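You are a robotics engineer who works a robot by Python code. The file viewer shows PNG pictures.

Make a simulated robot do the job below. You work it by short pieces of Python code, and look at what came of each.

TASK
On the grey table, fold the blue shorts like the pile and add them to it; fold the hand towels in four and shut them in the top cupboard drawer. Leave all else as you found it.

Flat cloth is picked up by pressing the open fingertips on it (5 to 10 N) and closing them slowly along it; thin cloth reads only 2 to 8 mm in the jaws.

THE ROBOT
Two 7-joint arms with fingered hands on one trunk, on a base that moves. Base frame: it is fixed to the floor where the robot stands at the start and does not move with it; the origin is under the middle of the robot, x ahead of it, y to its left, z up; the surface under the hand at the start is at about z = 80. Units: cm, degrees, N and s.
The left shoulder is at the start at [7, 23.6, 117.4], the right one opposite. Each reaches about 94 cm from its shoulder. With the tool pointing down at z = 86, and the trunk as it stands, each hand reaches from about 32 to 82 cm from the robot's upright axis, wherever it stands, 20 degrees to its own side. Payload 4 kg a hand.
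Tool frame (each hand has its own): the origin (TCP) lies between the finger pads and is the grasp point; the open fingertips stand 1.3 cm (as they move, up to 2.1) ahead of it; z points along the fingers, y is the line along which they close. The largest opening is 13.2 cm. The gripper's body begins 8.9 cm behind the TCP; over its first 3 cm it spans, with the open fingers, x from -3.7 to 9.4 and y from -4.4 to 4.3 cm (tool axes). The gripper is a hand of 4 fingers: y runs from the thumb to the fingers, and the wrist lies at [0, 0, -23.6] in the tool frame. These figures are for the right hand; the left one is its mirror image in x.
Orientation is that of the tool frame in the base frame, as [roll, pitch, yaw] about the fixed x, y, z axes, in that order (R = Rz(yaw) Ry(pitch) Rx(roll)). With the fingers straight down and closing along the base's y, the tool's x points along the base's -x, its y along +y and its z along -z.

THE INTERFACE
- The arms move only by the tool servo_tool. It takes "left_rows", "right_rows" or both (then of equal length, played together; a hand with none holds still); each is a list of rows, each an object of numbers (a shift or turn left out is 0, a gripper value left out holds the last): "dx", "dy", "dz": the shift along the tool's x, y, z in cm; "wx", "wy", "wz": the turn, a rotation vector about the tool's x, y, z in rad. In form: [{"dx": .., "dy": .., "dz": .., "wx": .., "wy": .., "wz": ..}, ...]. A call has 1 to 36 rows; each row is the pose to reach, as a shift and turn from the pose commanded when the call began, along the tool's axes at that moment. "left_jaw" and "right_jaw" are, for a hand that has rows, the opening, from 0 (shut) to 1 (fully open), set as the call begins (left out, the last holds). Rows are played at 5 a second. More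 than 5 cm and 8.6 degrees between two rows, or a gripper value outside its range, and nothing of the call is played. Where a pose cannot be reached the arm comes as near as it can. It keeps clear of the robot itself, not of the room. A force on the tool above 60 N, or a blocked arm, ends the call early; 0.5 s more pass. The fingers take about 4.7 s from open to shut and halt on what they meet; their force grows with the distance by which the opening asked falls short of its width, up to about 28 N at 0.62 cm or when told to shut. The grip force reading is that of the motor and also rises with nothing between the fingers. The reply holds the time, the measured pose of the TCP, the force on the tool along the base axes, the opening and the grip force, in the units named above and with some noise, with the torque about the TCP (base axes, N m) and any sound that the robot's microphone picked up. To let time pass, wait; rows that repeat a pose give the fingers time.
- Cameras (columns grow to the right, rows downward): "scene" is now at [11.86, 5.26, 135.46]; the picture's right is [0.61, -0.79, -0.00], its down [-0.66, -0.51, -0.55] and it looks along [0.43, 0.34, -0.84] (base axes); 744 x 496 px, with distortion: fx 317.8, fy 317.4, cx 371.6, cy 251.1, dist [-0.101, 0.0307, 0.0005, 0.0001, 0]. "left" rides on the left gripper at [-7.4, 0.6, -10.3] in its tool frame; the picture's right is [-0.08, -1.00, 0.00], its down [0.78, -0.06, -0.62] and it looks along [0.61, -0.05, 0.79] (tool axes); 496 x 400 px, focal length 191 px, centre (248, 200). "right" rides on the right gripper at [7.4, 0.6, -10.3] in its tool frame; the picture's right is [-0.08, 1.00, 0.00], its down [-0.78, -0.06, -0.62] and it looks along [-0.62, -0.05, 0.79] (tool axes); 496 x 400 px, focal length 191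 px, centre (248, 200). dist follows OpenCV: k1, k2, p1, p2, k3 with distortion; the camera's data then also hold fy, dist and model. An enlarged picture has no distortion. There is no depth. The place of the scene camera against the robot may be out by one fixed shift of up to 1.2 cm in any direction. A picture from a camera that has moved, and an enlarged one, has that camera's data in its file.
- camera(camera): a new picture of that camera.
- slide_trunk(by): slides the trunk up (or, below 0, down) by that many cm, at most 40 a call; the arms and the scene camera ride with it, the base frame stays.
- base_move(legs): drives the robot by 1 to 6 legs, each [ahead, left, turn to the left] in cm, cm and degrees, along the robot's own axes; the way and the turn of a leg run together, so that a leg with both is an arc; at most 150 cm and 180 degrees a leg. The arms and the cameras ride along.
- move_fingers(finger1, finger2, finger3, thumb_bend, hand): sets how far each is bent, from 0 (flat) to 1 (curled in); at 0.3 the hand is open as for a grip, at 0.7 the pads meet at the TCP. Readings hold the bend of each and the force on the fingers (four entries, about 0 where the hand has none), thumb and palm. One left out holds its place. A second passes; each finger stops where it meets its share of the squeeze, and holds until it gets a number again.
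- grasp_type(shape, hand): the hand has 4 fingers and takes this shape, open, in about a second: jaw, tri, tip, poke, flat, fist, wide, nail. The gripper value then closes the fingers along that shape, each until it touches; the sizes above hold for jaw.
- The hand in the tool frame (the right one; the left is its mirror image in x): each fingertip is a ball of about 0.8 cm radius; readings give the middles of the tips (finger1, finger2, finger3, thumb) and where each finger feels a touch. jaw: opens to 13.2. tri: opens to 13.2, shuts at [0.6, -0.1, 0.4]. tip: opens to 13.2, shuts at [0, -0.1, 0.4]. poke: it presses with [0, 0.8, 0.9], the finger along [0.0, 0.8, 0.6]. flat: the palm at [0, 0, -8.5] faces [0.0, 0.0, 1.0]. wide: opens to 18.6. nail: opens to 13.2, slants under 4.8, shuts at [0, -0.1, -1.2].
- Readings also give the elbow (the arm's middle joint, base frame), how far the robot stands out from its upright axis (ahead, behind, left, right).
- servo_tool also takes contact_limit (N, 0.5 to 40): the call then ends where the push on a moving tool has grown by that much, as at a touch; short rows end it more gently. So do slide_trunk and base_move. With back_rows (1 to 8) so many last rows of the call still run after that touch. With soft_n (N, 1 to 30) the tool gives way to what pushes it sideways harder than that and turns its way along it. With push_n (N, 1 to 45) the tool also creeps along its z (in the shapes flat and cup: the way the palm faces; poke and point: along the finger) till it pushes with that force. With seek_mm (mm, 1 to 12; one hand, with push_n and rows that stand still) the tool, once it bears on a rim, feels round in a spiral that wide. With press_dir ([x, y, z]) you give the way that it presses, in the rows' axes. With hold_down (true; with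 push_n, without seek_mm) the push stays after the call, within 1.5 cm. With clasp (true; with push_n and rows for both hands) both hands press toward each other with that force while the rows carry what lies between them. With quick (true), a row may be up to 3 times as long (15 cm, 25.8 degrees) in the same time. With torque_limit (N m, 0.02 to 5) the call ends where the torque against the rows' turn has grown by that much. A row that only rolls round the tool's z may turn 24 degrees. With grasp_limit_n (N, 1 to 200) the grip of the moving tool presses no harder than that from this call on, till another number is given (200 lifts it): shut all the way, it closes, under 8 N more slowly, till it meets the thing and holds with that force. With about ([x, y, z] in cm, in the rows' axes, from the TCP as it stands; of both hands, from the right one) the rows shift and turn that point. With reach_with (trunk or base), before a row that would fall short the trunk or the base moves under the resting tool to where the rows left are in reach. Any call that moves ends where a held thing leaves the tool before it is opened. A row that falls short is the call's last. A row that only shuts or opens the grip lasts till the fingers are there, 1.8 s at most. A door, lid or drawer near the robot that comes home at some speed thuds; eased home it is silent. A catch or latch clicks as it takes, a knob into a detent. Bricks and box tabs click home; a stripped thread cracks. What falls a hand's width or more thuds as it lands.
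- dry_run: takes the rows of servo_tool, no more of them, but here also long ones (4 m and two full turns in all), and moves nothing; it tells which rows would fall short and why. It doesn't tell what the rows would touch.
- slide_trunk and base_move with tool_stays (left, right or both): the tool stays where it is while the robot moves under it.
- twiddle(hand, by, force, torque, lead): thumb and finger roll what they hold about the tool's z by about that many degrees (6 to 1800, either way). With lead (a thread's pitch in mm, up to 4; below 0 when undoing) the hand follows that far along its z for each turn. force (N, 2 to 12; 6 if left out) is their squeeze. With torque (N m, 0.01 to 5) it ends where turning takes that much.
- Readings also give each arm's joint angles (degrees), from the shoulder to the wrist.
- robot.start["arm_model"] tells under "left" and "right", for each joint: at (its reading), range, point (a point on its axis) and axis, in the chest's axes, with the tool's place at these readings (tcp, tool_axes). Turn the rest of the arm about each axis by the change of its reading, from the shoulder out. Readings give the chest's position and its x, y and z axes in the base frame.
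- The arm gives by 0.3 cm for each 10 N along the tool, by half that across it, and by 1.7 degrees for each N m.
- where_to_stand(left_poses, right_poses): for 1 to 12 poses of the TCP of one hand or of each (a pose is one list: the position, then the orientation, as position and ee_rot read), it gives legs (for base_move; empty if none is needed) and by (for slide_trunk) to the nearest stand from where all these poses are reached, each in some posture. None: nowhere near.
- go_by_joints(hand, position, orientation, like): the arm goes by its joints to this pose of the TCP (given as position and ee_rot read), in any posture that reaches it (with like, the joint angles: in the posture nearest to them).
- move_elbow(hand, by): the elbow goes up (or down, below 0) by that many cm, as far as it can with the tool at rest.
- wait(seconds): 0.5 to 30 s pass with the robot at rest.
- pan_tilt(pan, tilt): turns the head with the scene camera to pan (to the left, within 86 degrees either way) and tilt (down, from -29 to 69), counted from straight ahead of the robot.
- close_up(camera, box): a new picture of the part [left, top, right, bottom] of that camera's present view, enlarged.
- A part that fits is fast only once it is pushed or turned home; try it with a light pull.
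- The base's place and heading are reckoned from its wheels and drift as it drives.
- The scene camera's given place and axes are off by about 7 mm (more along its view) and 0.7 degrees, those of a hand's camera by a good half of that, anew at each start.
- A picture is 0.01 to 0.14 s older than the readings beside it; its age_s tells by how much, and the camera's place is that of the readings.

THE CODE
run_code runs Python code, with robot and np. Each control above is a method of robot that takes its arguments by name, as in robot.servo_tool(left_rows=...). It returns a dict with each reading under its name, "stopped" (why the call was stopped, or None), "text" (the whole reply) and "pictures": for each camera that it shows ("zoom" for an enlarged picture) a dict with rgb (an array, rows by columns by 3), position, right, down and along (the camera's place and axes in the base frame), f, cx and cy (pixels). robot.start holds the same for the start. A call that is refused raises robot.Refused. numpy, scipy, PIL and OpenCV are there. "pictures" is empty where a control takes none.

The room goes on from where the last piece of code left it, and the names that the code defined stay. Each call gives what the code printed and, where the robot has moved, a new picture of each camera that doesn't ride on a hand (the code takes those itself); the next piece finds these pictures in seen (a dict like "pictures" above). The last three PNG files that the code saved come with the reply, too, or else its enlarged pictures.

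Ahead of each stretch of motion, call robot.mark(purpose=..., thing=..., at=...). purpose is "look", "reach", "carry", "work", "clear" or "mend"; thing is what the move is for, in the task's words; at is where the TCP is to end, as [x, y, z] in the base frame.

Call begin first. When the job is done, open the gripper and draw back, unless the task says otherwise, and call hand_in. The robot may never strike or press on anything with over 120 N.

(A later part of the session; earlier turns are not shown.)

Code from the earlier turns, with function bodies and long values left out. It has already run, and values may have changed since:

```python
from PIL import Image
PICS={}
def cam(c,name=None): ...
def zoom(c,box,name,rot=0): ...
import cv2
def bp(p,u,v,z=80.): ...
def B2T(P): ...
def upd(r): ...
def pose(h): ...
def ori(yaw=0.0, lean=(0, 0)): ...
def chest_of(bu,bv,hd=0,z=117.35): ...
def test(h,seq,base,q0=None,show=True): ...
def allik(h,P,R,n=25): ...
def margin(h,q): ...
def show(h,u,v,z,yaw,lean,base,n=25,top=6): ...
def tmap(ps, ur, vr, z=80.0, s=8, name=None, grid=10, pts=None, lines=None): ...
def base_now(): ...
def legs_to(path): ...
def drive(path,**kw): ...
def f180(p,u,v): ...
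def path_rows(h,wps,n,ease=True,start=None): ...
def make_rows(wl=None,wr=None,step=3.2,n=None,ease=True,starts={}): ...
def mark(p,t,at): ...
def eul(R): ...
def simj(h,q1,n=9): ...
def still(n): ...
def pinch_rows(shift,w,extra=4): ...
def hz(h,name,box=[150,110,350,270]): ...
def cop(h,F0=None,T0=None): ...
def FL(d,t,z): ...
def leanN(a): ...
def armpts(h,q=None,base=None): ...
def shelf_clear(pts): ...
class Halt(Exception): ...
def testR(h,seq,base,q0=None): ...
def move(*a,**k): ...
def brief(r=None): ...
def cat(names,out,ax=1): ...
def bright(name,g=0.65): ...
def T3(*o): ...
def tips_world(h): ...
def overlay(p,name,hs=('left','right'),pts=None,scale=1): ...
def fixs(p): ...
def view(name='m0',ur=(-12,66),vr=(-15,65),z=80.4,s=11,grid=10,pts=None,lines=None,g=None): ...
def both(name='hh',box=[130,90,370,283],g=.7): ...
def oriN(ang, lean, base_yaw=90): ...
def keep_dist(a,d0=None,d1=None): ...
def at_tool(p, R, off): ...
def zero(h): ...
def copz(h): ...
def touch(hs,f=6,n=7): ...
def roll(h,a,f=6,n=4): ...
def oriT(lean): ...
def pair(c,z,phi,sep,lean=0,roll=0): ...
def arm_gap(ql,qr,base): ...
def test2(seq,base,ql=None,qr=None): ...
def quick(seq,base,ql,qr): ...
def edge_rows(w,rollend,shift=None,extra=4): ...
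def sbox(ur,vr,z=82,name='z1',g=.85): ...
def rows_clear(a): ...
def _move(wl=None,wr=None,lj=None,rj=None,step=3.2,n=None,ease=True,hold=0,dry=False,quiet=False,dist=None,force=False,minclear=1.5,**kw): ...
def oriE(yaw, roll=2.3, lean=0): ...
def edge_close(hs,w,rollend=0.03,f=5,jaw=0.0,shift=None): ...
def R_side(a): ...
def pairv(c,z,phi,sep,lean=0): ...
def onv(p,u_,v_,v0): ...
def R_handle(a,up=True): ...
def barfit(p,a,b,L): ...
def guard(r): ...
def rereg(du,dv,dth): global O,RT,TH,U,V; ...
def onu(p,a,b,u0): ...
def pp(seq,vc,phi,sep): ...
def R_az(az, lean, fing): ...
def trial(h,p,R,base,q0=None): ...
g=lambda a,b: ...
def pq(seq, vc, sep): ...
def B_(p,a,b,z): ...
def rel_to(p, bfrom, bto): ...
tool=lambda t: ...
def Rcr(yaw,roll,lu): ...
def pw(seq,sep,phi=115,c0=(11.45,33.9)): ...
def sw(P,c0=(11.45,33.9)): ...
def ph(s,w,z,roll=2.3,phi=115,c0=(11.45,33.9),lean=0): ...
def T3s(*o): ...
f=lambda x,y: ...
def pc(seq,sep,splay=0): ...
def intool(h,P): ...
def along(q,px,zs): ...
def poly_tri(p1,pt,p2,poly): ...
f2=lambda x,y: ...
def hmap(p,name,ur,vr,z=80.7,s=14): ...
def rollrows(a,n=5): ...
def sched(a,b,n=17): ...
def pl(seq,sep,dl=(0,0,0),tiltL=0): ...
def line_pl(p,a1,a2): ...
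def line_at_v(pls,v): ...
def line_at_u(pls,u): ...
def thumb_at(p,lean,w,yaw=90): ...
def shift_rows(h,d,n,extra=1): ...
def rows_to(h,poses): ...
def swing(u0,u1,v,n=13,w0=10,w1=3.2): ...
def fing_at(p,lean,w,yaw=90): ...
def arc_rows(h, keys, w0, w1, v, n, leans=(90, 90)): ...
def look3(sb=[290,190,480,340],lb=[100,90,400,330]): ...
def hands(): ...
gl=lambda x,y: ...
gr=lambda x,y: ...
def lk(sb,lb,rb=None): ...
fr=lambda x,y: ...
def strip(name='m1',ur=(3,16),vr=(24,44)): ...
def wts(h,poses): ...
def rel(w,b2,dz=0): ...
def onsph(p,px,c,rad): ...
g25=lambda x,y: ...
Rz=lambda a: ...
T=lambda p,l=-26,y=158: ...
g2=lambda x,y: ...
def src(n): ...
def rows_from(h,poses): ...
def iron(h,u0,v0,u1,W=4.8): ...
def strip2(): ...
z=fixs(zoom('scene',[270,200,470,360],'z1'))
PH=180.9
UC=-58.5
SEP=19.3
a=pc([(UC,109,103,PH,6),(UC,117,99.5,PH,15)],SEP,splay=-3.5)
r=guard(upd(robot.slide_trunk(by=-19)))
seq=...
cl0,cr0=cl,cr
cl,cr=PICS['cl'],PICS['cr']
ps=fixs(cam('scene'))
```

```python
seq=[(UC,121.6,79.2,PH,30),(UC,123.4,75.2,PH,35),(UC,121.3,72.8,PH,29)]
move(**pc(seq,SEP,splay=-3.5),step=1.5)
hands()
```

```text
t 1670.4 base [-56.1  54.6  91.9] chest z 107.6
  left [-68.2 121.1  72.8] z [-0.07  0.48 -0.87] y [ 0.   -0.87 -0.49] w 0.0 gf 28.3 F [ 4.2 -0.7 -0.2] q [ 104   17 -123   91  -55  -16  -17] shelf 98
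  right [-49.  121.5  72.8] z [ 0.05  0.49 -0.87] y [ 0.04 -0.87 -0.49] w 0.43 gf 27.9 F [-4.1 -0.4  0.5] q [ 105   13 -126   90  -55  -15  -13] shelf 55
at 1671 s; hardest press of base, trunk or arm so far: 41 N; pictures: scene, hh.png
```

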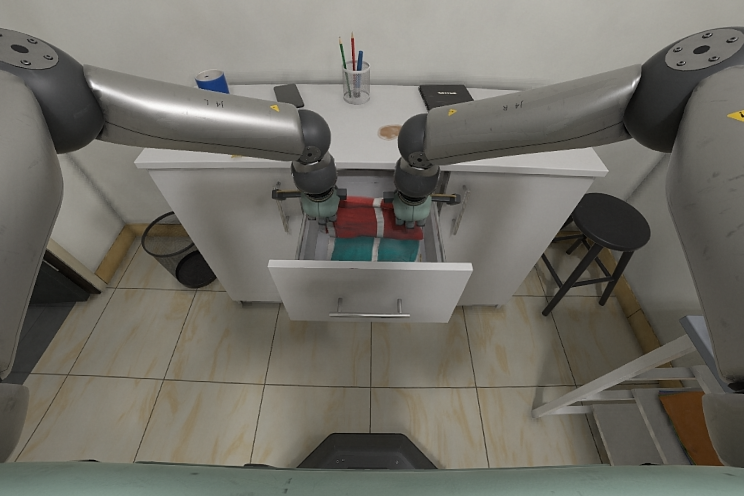

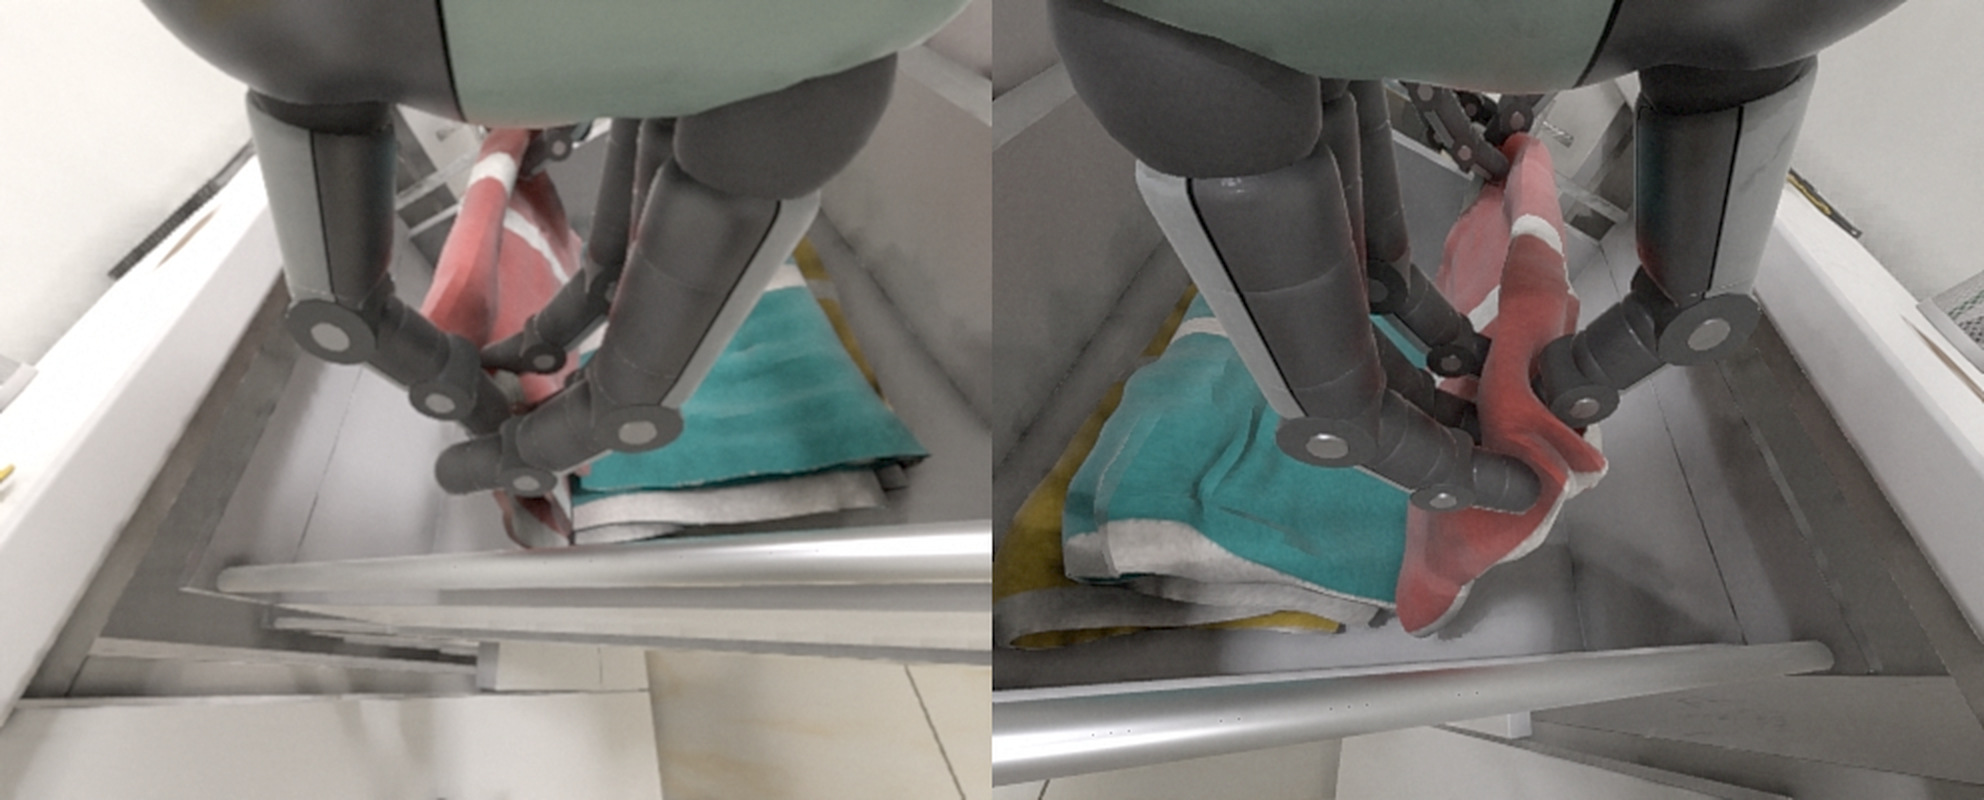

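```python
a=hz('left','hl',[170,100,280,189]); b=hz('right','hr',[200,65,340,178])
Image.fromarray(np.hstack([cv2.resize(a,(992,800),interpolation=cv2.INTER_CUBIC),cv2.resize(b,(992,800),interpolation=cv2.INTER_CUBIC)])).save('hh.png'); bright('hh',.7)
q=fixs(zoom('scene',[305,185,445,275],'z1')); PICS['z1']=q; bright('z1',.8)
```

```text
at 1671 s; hardest press of base, trunk or arm so far: 41 N; pictures: hh.png, z1.png
```

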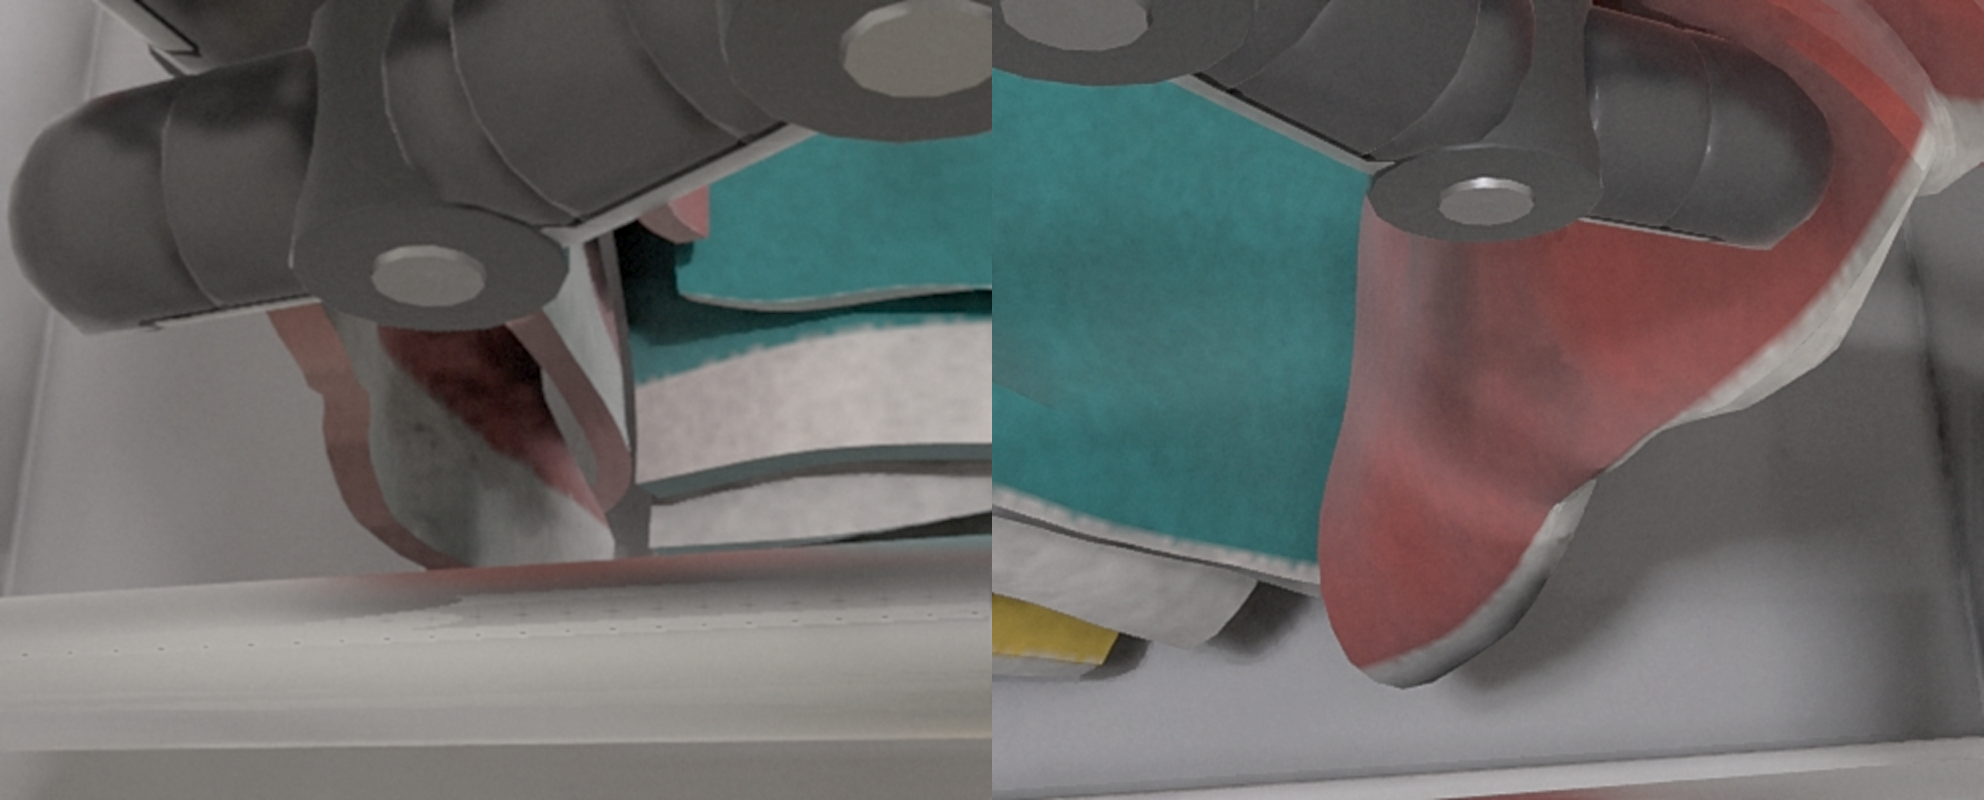

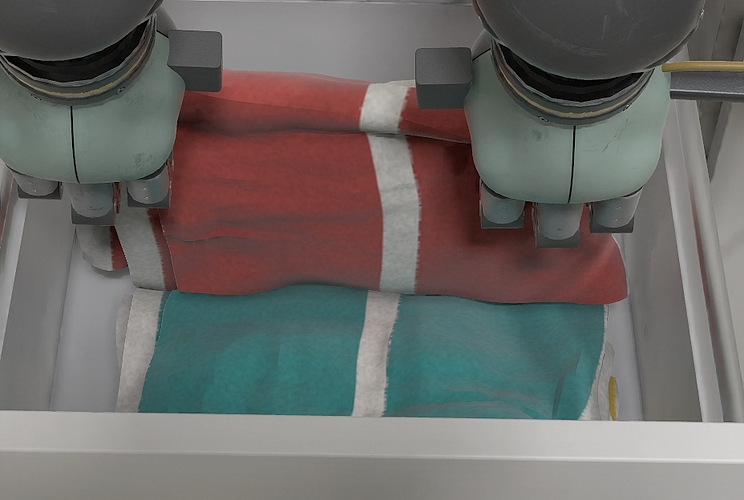

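```python
seq2=[(UC,118.0,72.6,PH,21),(UC,115.0,70.9,PH,15),(UC,112.4,68.7,PH,8)]
move(**pc(seq2,SEP,splay=-3.5),step=1.3)
hands()
q=zoom('scene',[280,170,460,290],'z1'); bright('z1',.9)
```

```text
t 1673.5 base [-56.1  54.6  91.9] chest z 107.6
  left [-68.1 112.4  68.7] z [-0.06  0.14 -0.99] y [ 0.01 -0.99 -0.14] w 0.0 gf 27.6 F [ 4.2 -0.6 -0.4] q [ 100   17 -121   90  -63    1  -18] shelf 98
  right [-48.9 112.6  68.7] z [ 0.05  0.15 -0.99] y [ 0.02 -0.99 -0.15] w 0.4 gf 28.2 F [-3.7  0.   0.4] q [ 102   13 -123   89  -61    3  -13] shelf 56
at 1674 s; hardest press of base, trunk or arm so far: 41 N; pictures: scene, hh.png, z1.png
```

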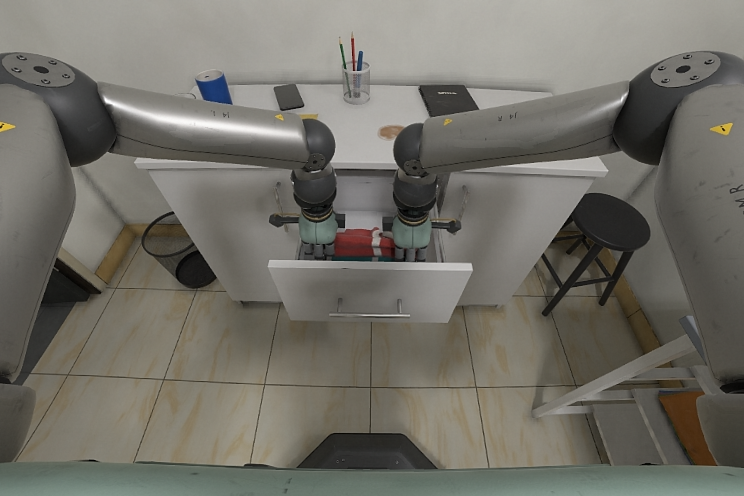

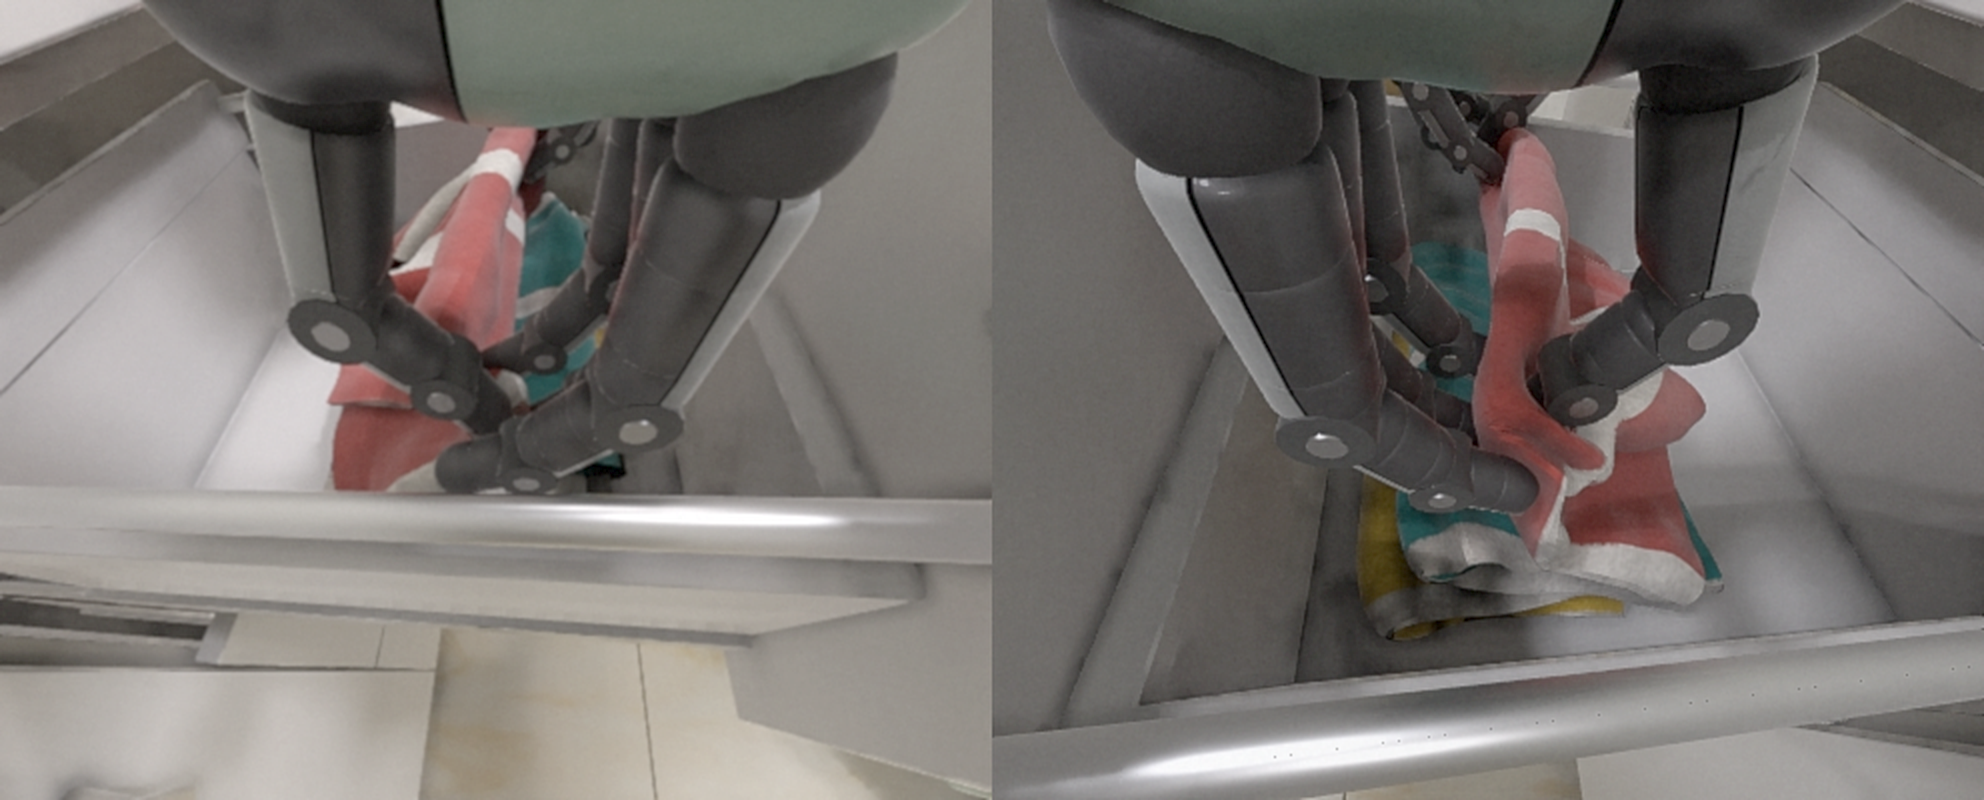

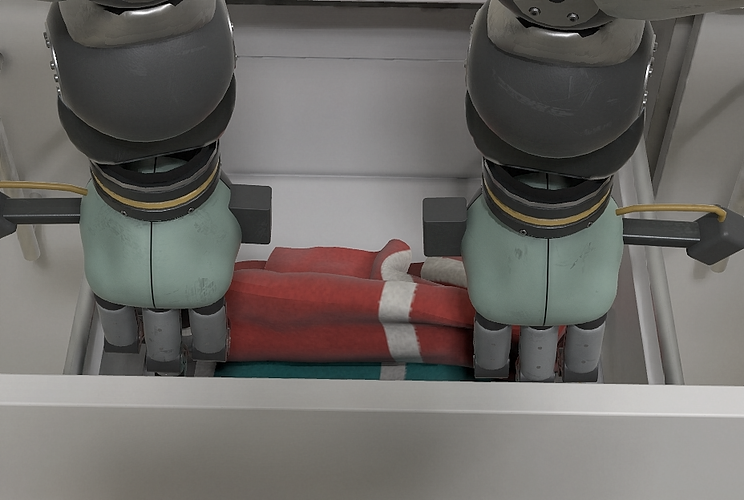

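```python
a=hz('left','hl',[235,225,335,320]); b=hz('right','hr',[120,85,260,290])
Image.fromarray(np.hstack([cv2.resize(a,(992,800),interpolation=cv2.INTER_CUBIC),cv2.resize(b,(992,800),interpolation=cv2.INTER_CUBIC)])).save('hh.png'); bright('hh',.7)
q=fixs(zoom('scene',[335,215,425,270],'z1')); PICS['z1']=q; bright('z1',.75)
```

```text
at 1674 s; hardest press of base, trunk or arm so far: 41 N; pictures: hh.png, z1.png
```

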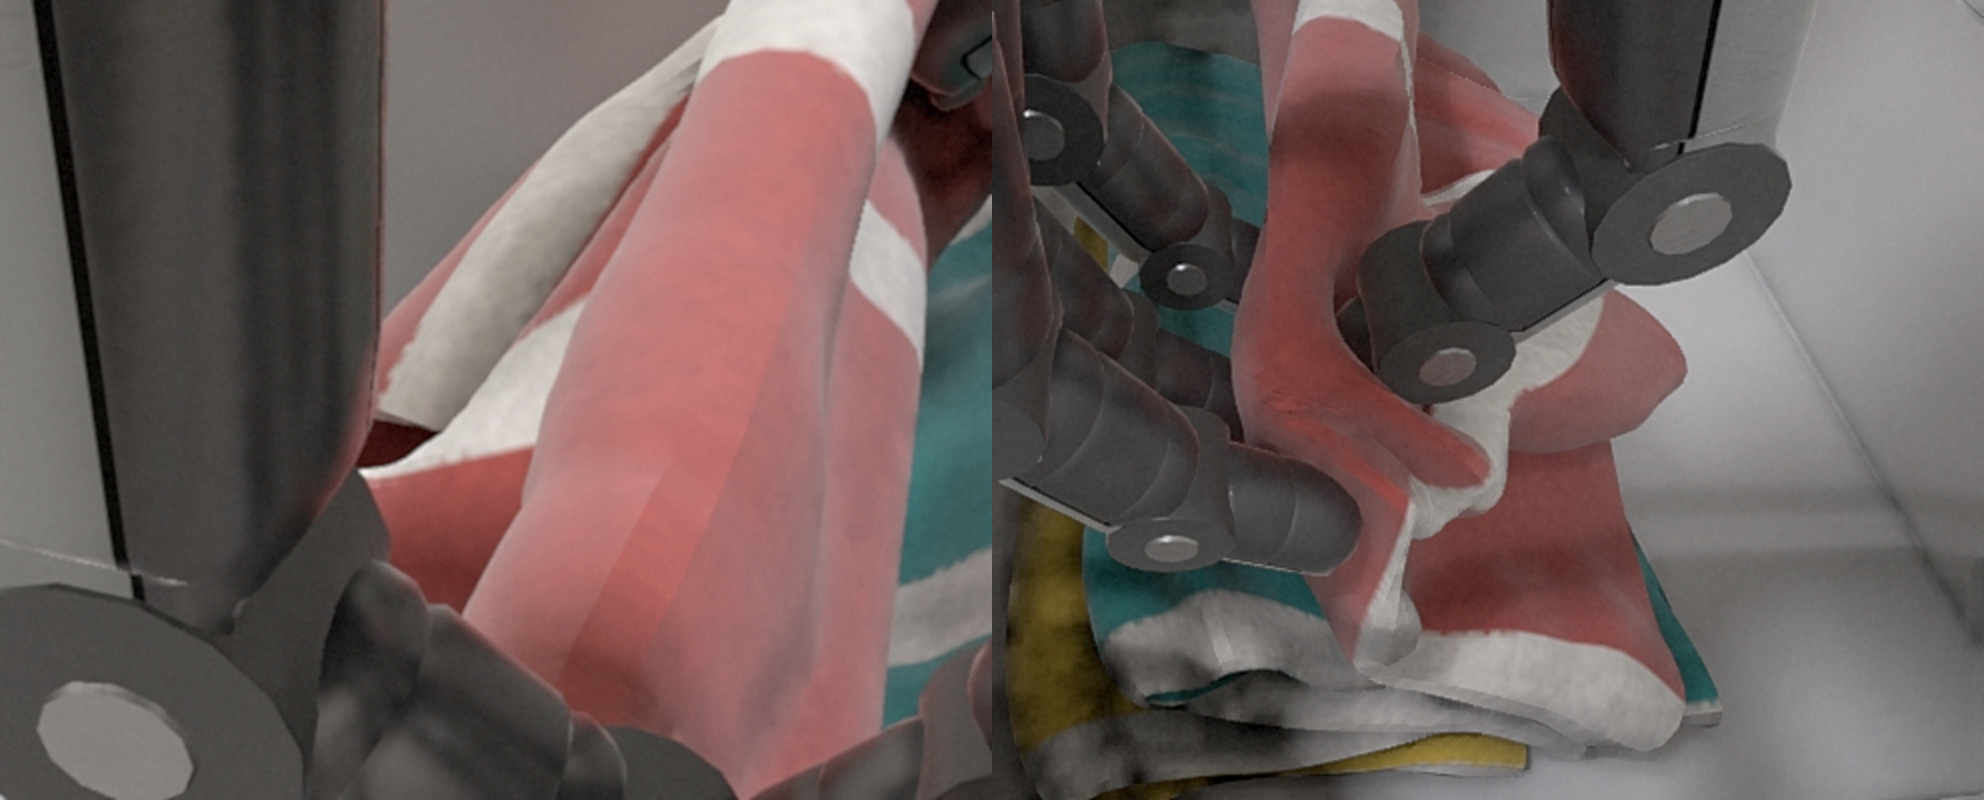

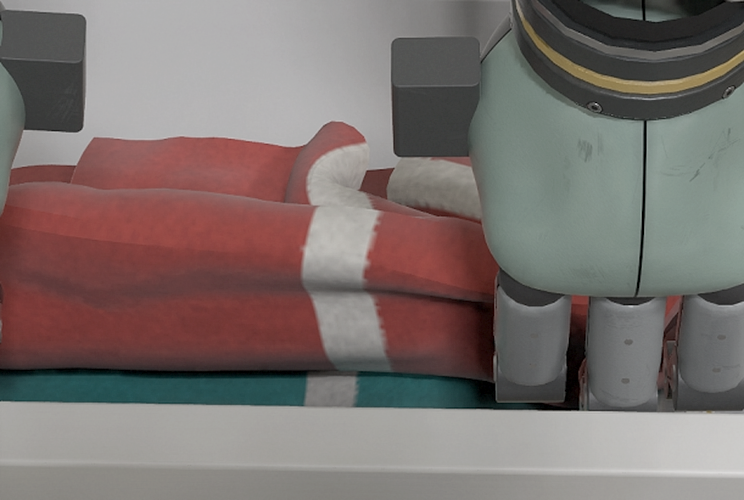

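```python
mark('clear','red hand towel',(UC,112,80))
move(**pc([(UC,111.6,67.5,PH,6)],19.4,splay=-3.5),lj=0.28,rj=0.28,n=4,hold=3)
hands()
q=fixs(zoom('scene',[305,195,445,285],'z1')); PICS['z1']=q; bright('z1',.75)
```

```text
t 1675.7 base [-56.1  54.6  91.9] chest z 107.6
  left [-68.3 111.5  67.5] z [-0.06  0.1  -0.99] y [ 0.02 -0.99 -0.1 ] w 3.93 gf 0.1 F [-0.1 -0.8 -0.5] q [  99   16 -121   89  -63    2  -18] shelf 98
  right [-48.6 111.7  67.5] z [ 0.06  0.1  -0.99] y [ 0.01 -1.   -0.1 ] w 3.7 gf 0.1 F [ 0.4 -0.4  0.7] q [ 100   12 -123   88  -62    5  -14] shelf 56
at 1676 s; hardest press of base, trunk or arm so far: 41 N; pictures: scene, hh.png, z1.png
```

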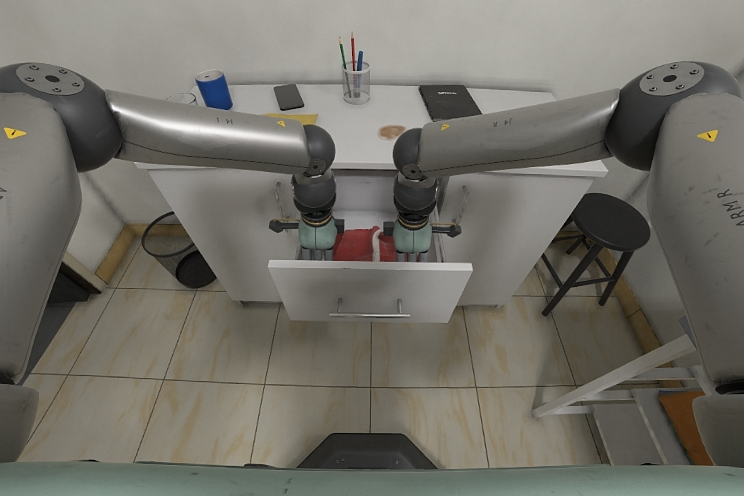

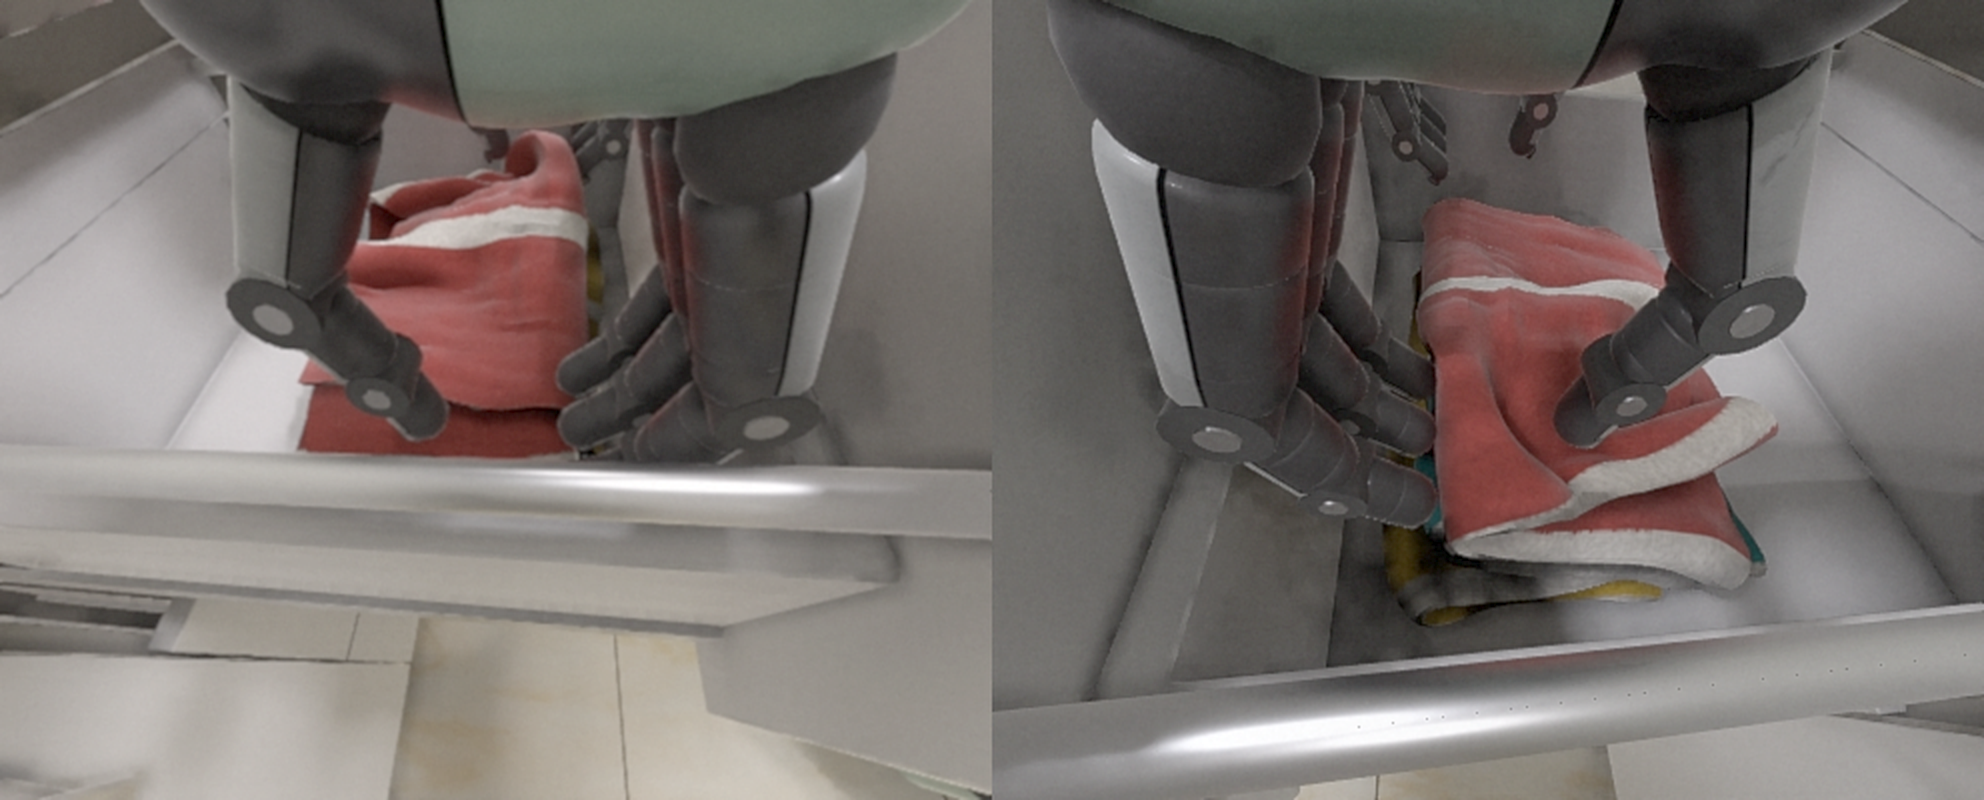

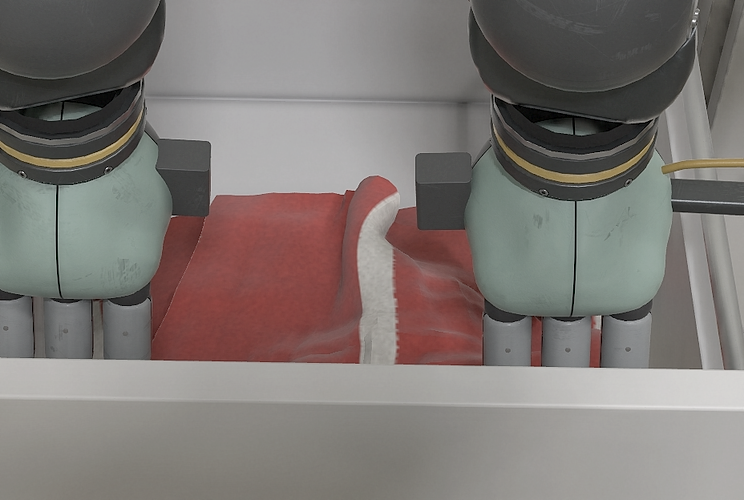

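```python
move(**pc([(UC,111.6,72,PH,4),(UC,113.5,80,PH,3)],19.4,splay=-3.5),step=2.2)
hands()
cl,cr=PICS['cl'],PICS['cr']
tmap([cl],(-76,-38),(100,136),z=64.5,s=20,name='ma',grid=5); tmap([cr],(-76,-38),(100,136),z=64.5,s=20,name='mb',grid=5)
Image.fromarray(np.hstack([np.array(Image.open('ma.png')),np.array(Image.open('mb.png'))])).save('mab.png'); bright('mab',.75)
q=fixs(zoom('scene',[305,195,445,285],'z1')); PICS['z1']=q; bright('z1',.75)
Image.open('hh.png').save('hh2.png')
```

```text
t 1677.8 base [-56.1  54.6  91.9] chest z 107.6
  left [-68.1 113.3  80. ] z [-0.06  0.05 -1.  ] y [ 0.02 -1.   -0.05] w 3.93 gf 0.0 F [ 0.2 -0.5  0. ] q [ 111   16 -117   85  -73   17  -23] shelf 94
  right [-48.9 113.6  80. ] z [ 0.06  0.06 -1.  ] y [ 0.02 -1.   -0.06] w 3.7 gf 0.1 F [ 0.5 -0.5  0.7] q [ 112   12 -119   85  -70   20  -18] shelf 55
at 1678 s; hardest press of base, trunk or arm so far: 41 N; pictures: scene, mab.png, z1.png, hh2.png
```

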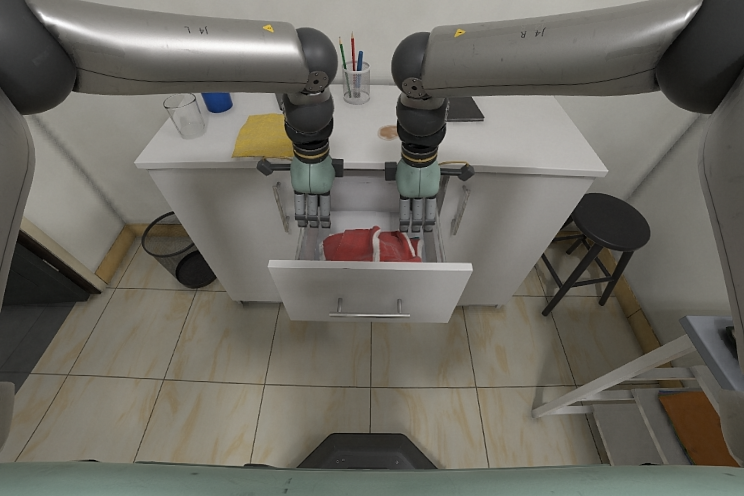

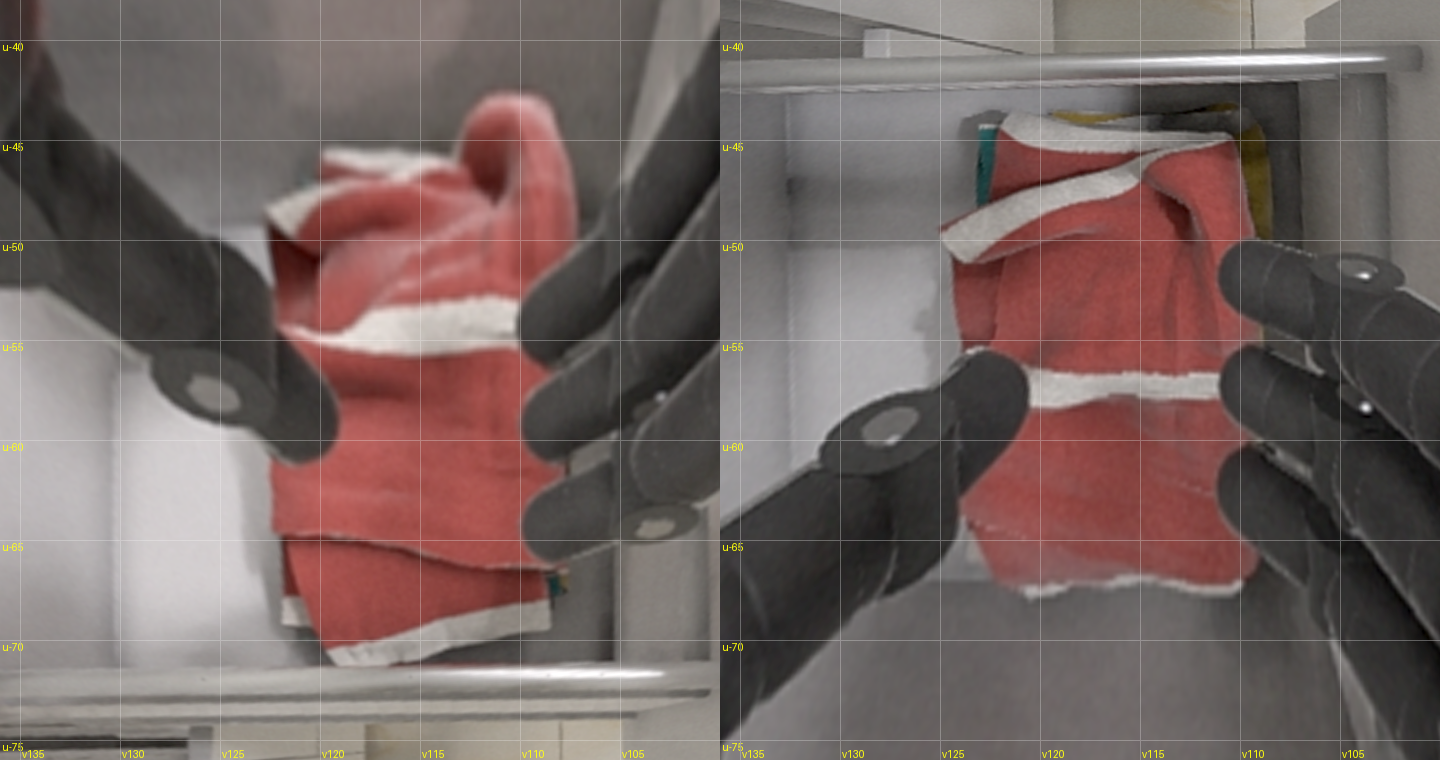

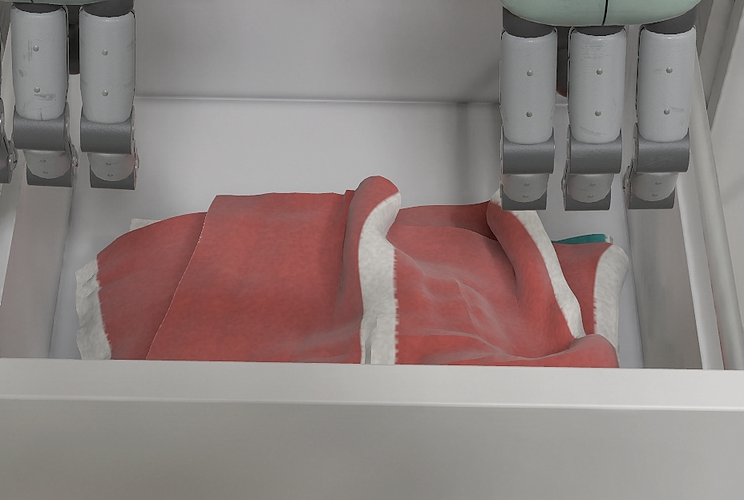

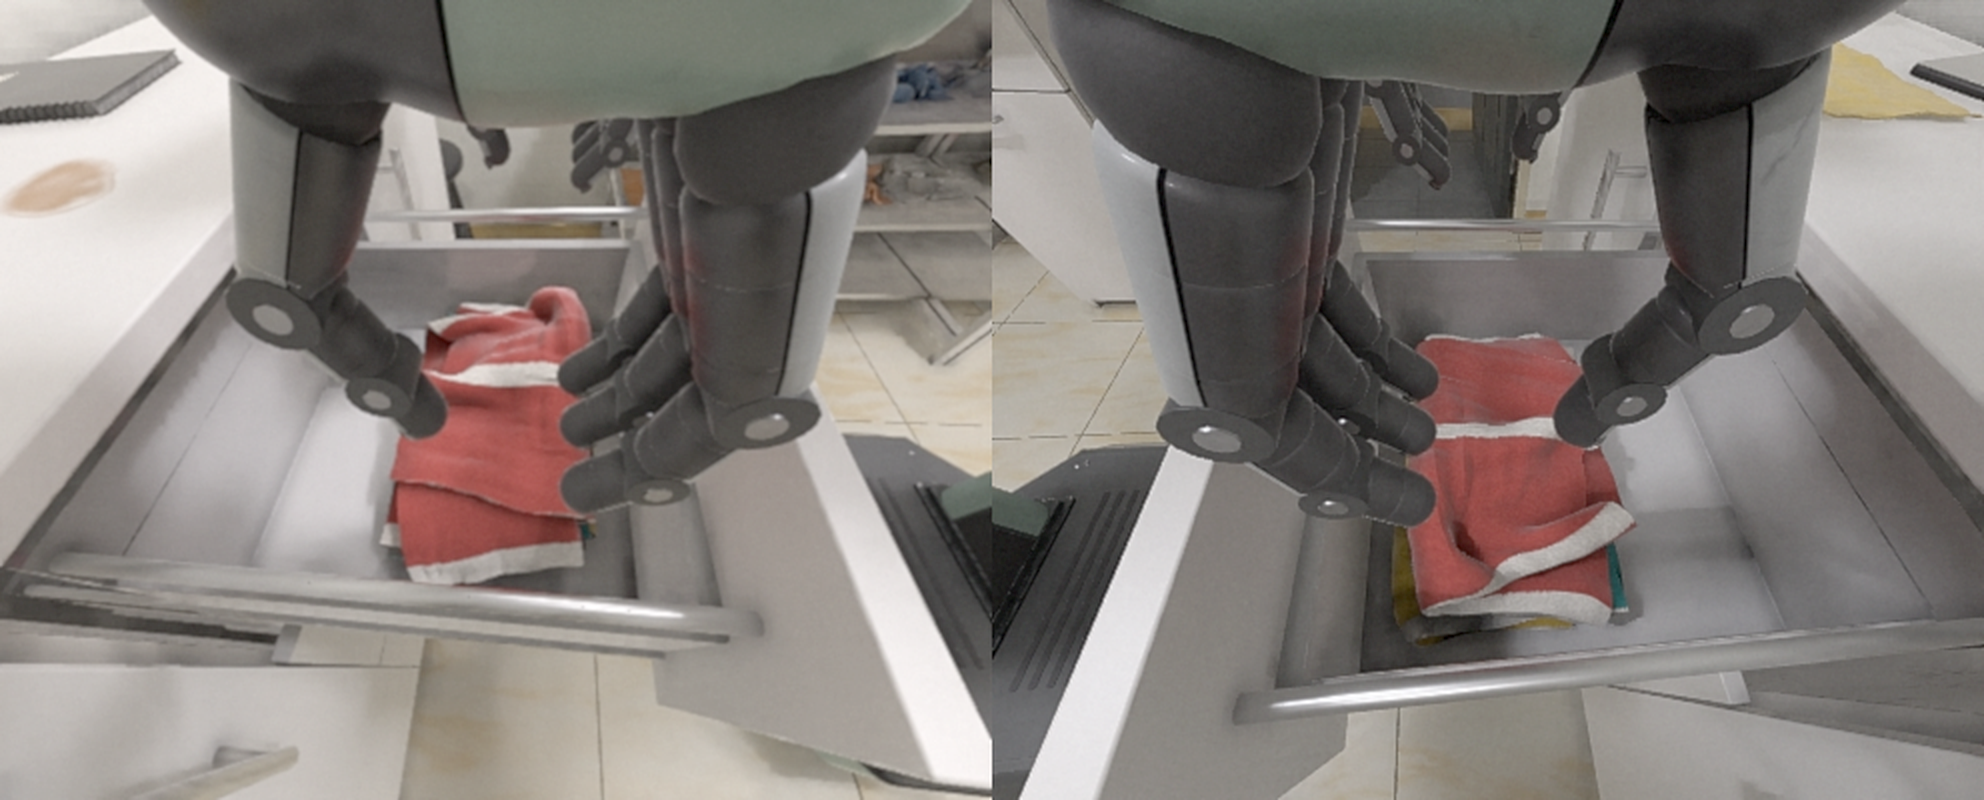

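```python
z1=PICS['z1']
a=hz('left','hl',[190,190,310,287]); b=hz('right','hr',[160,80,300,193])
Image.fromarray(np.hstack([cv2.resize(a,(992,800),interpolation=cv2.INTER_CUBIC),cv2.resize(b,(992,800),interpolation=cv2.INTER_CUBIC)])).save('hh.png'); bright('hh',.7)
print('corner',T3((cl,*f2(429,325)),(cr,*fr(1630,515))),T3((z1,497,190),(cr,*fr(1630,515))),T3((z1,497,190),(cl,*f2(429,325))))
print('lower corner',T3((cl,*f2(461,304)),(cr,*fr(1607,620))),T3((z1,627,255),(cr,*fr(1607,620))))
print('buckle',T3((z1,395,190),(cl,*f2(437,374))))
print('kink',T3((z1,588,338),(cr,*fr(1495,578))),T3((cl,*f2(530,298)),(cr,*fr(1495,578))))
print('plain corner',T3((z1,216,196),(cl,*f2(392,479))),'white corner',T3((z1,78,270),(cl,*f2(410,580))))
```

```text
corner (array([-49.6, 123.1,  65.8]), array([1.1, 1.1])) (array([-49.4, 124. ,  65.2]), array([0.6, 0.6])) (array([-49.2, 122.5,  65.4]), array([0.5, 0.5]))
lower corner (array([-43.9, 121.1,  63.1]), array([0.9, 0.9])) (array([-43.2, 121.7,  63.1]), array([0.8, 0.8]))
buckle (array([-54.6, 121.2,  65.8]), array([1.2, 1.2]))
kink (array([-45.7, 114.6,  65.5]), array([0.6, 0.6])) (array([-46.2, 113.8,  66. ]), array([1., 1.]))
plain corner (array([-63.4, 123.4,  63.1]), array([0.9, 0.9])) white corner (array([-70.2, 120.7,  60.9]), array([0.6, 0.6]))
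at 1678 s; hardest press of base, trunk or arm so far: 41 N; pictures: hh.png
```

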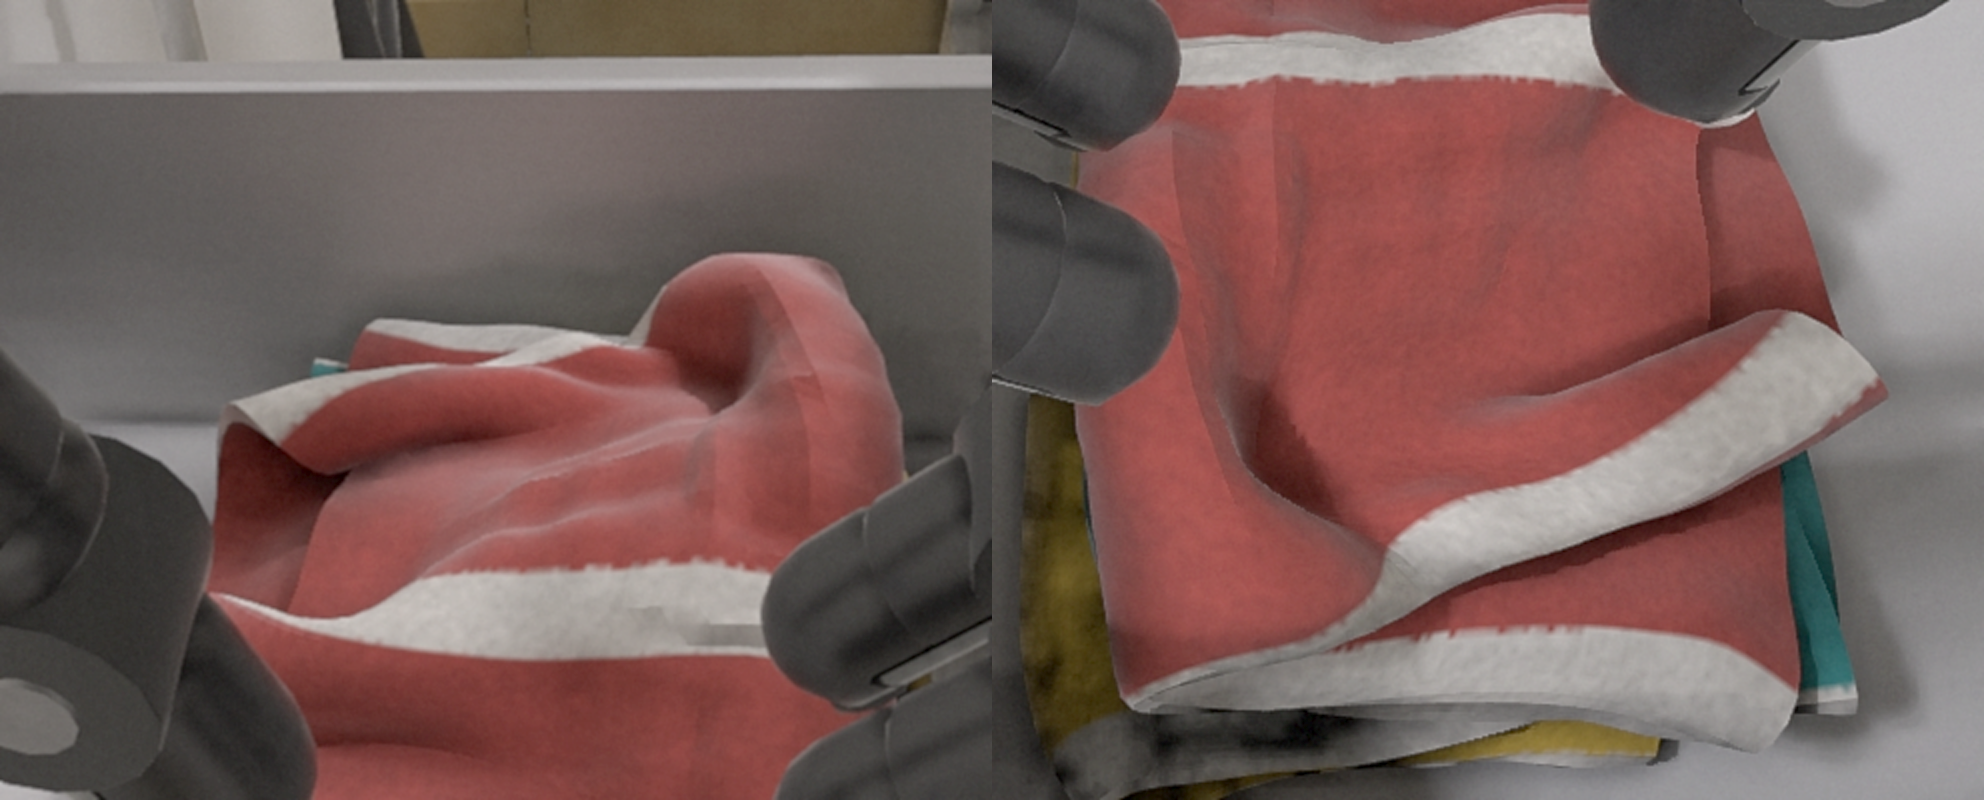

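```python
RR=lambda l:ori(PH,(5,l))
wr=[((-52.2,117.3,75),RR(6)),((-52.8,119.2,68.5),RR(2)),((-52.8,119.5,65.5),RR(0))]
wl=[((-73,109,85),ori(PH,(0,3))),((-76,104,88),ori(PH,(0,3))),((-77,101,88),ori(PH,(0,3)))]
move(wl=wl,wr=wr,step=1.8,dry=True)
mark('mend','red hand towel',(-47.3,119.5,65))
move(wl=wl,wr=wr,step=1.8)
hands()
q=fixs(zoom('scene',[335,195,445,275],'z1')); PICS['z1']=q; bright('z1',.75)
```

```text
dry 13 shelf 55.4 ['every row is in reach']
t 1681.5 base [-56.1  54.6  91.9] chest z 107.7
  left [-77.1 101.   88. ] z [-0.    0.05 -1.  ] y [ 0.01 -1.   -0.05] w 3.93 gf 0.0 F [-0.1 -0.5 -0.4] q [ 130   39 -120  120  -72   22  -15] shelf 99
  right [-52.7 119.5  65.4] z [ 0.09  0.   -1.  ] y [ 0.02 -1.    0.  ] w 3.7 gf 0.1 F [ 0.2 -0.5  0.9] q [  92   -8 -130   44  -66   26  -33] shelf 62
at 1682 s; hardest press of base, trunk or arm so far: 41 N; pictures: scene, hh.png, z1.png
```

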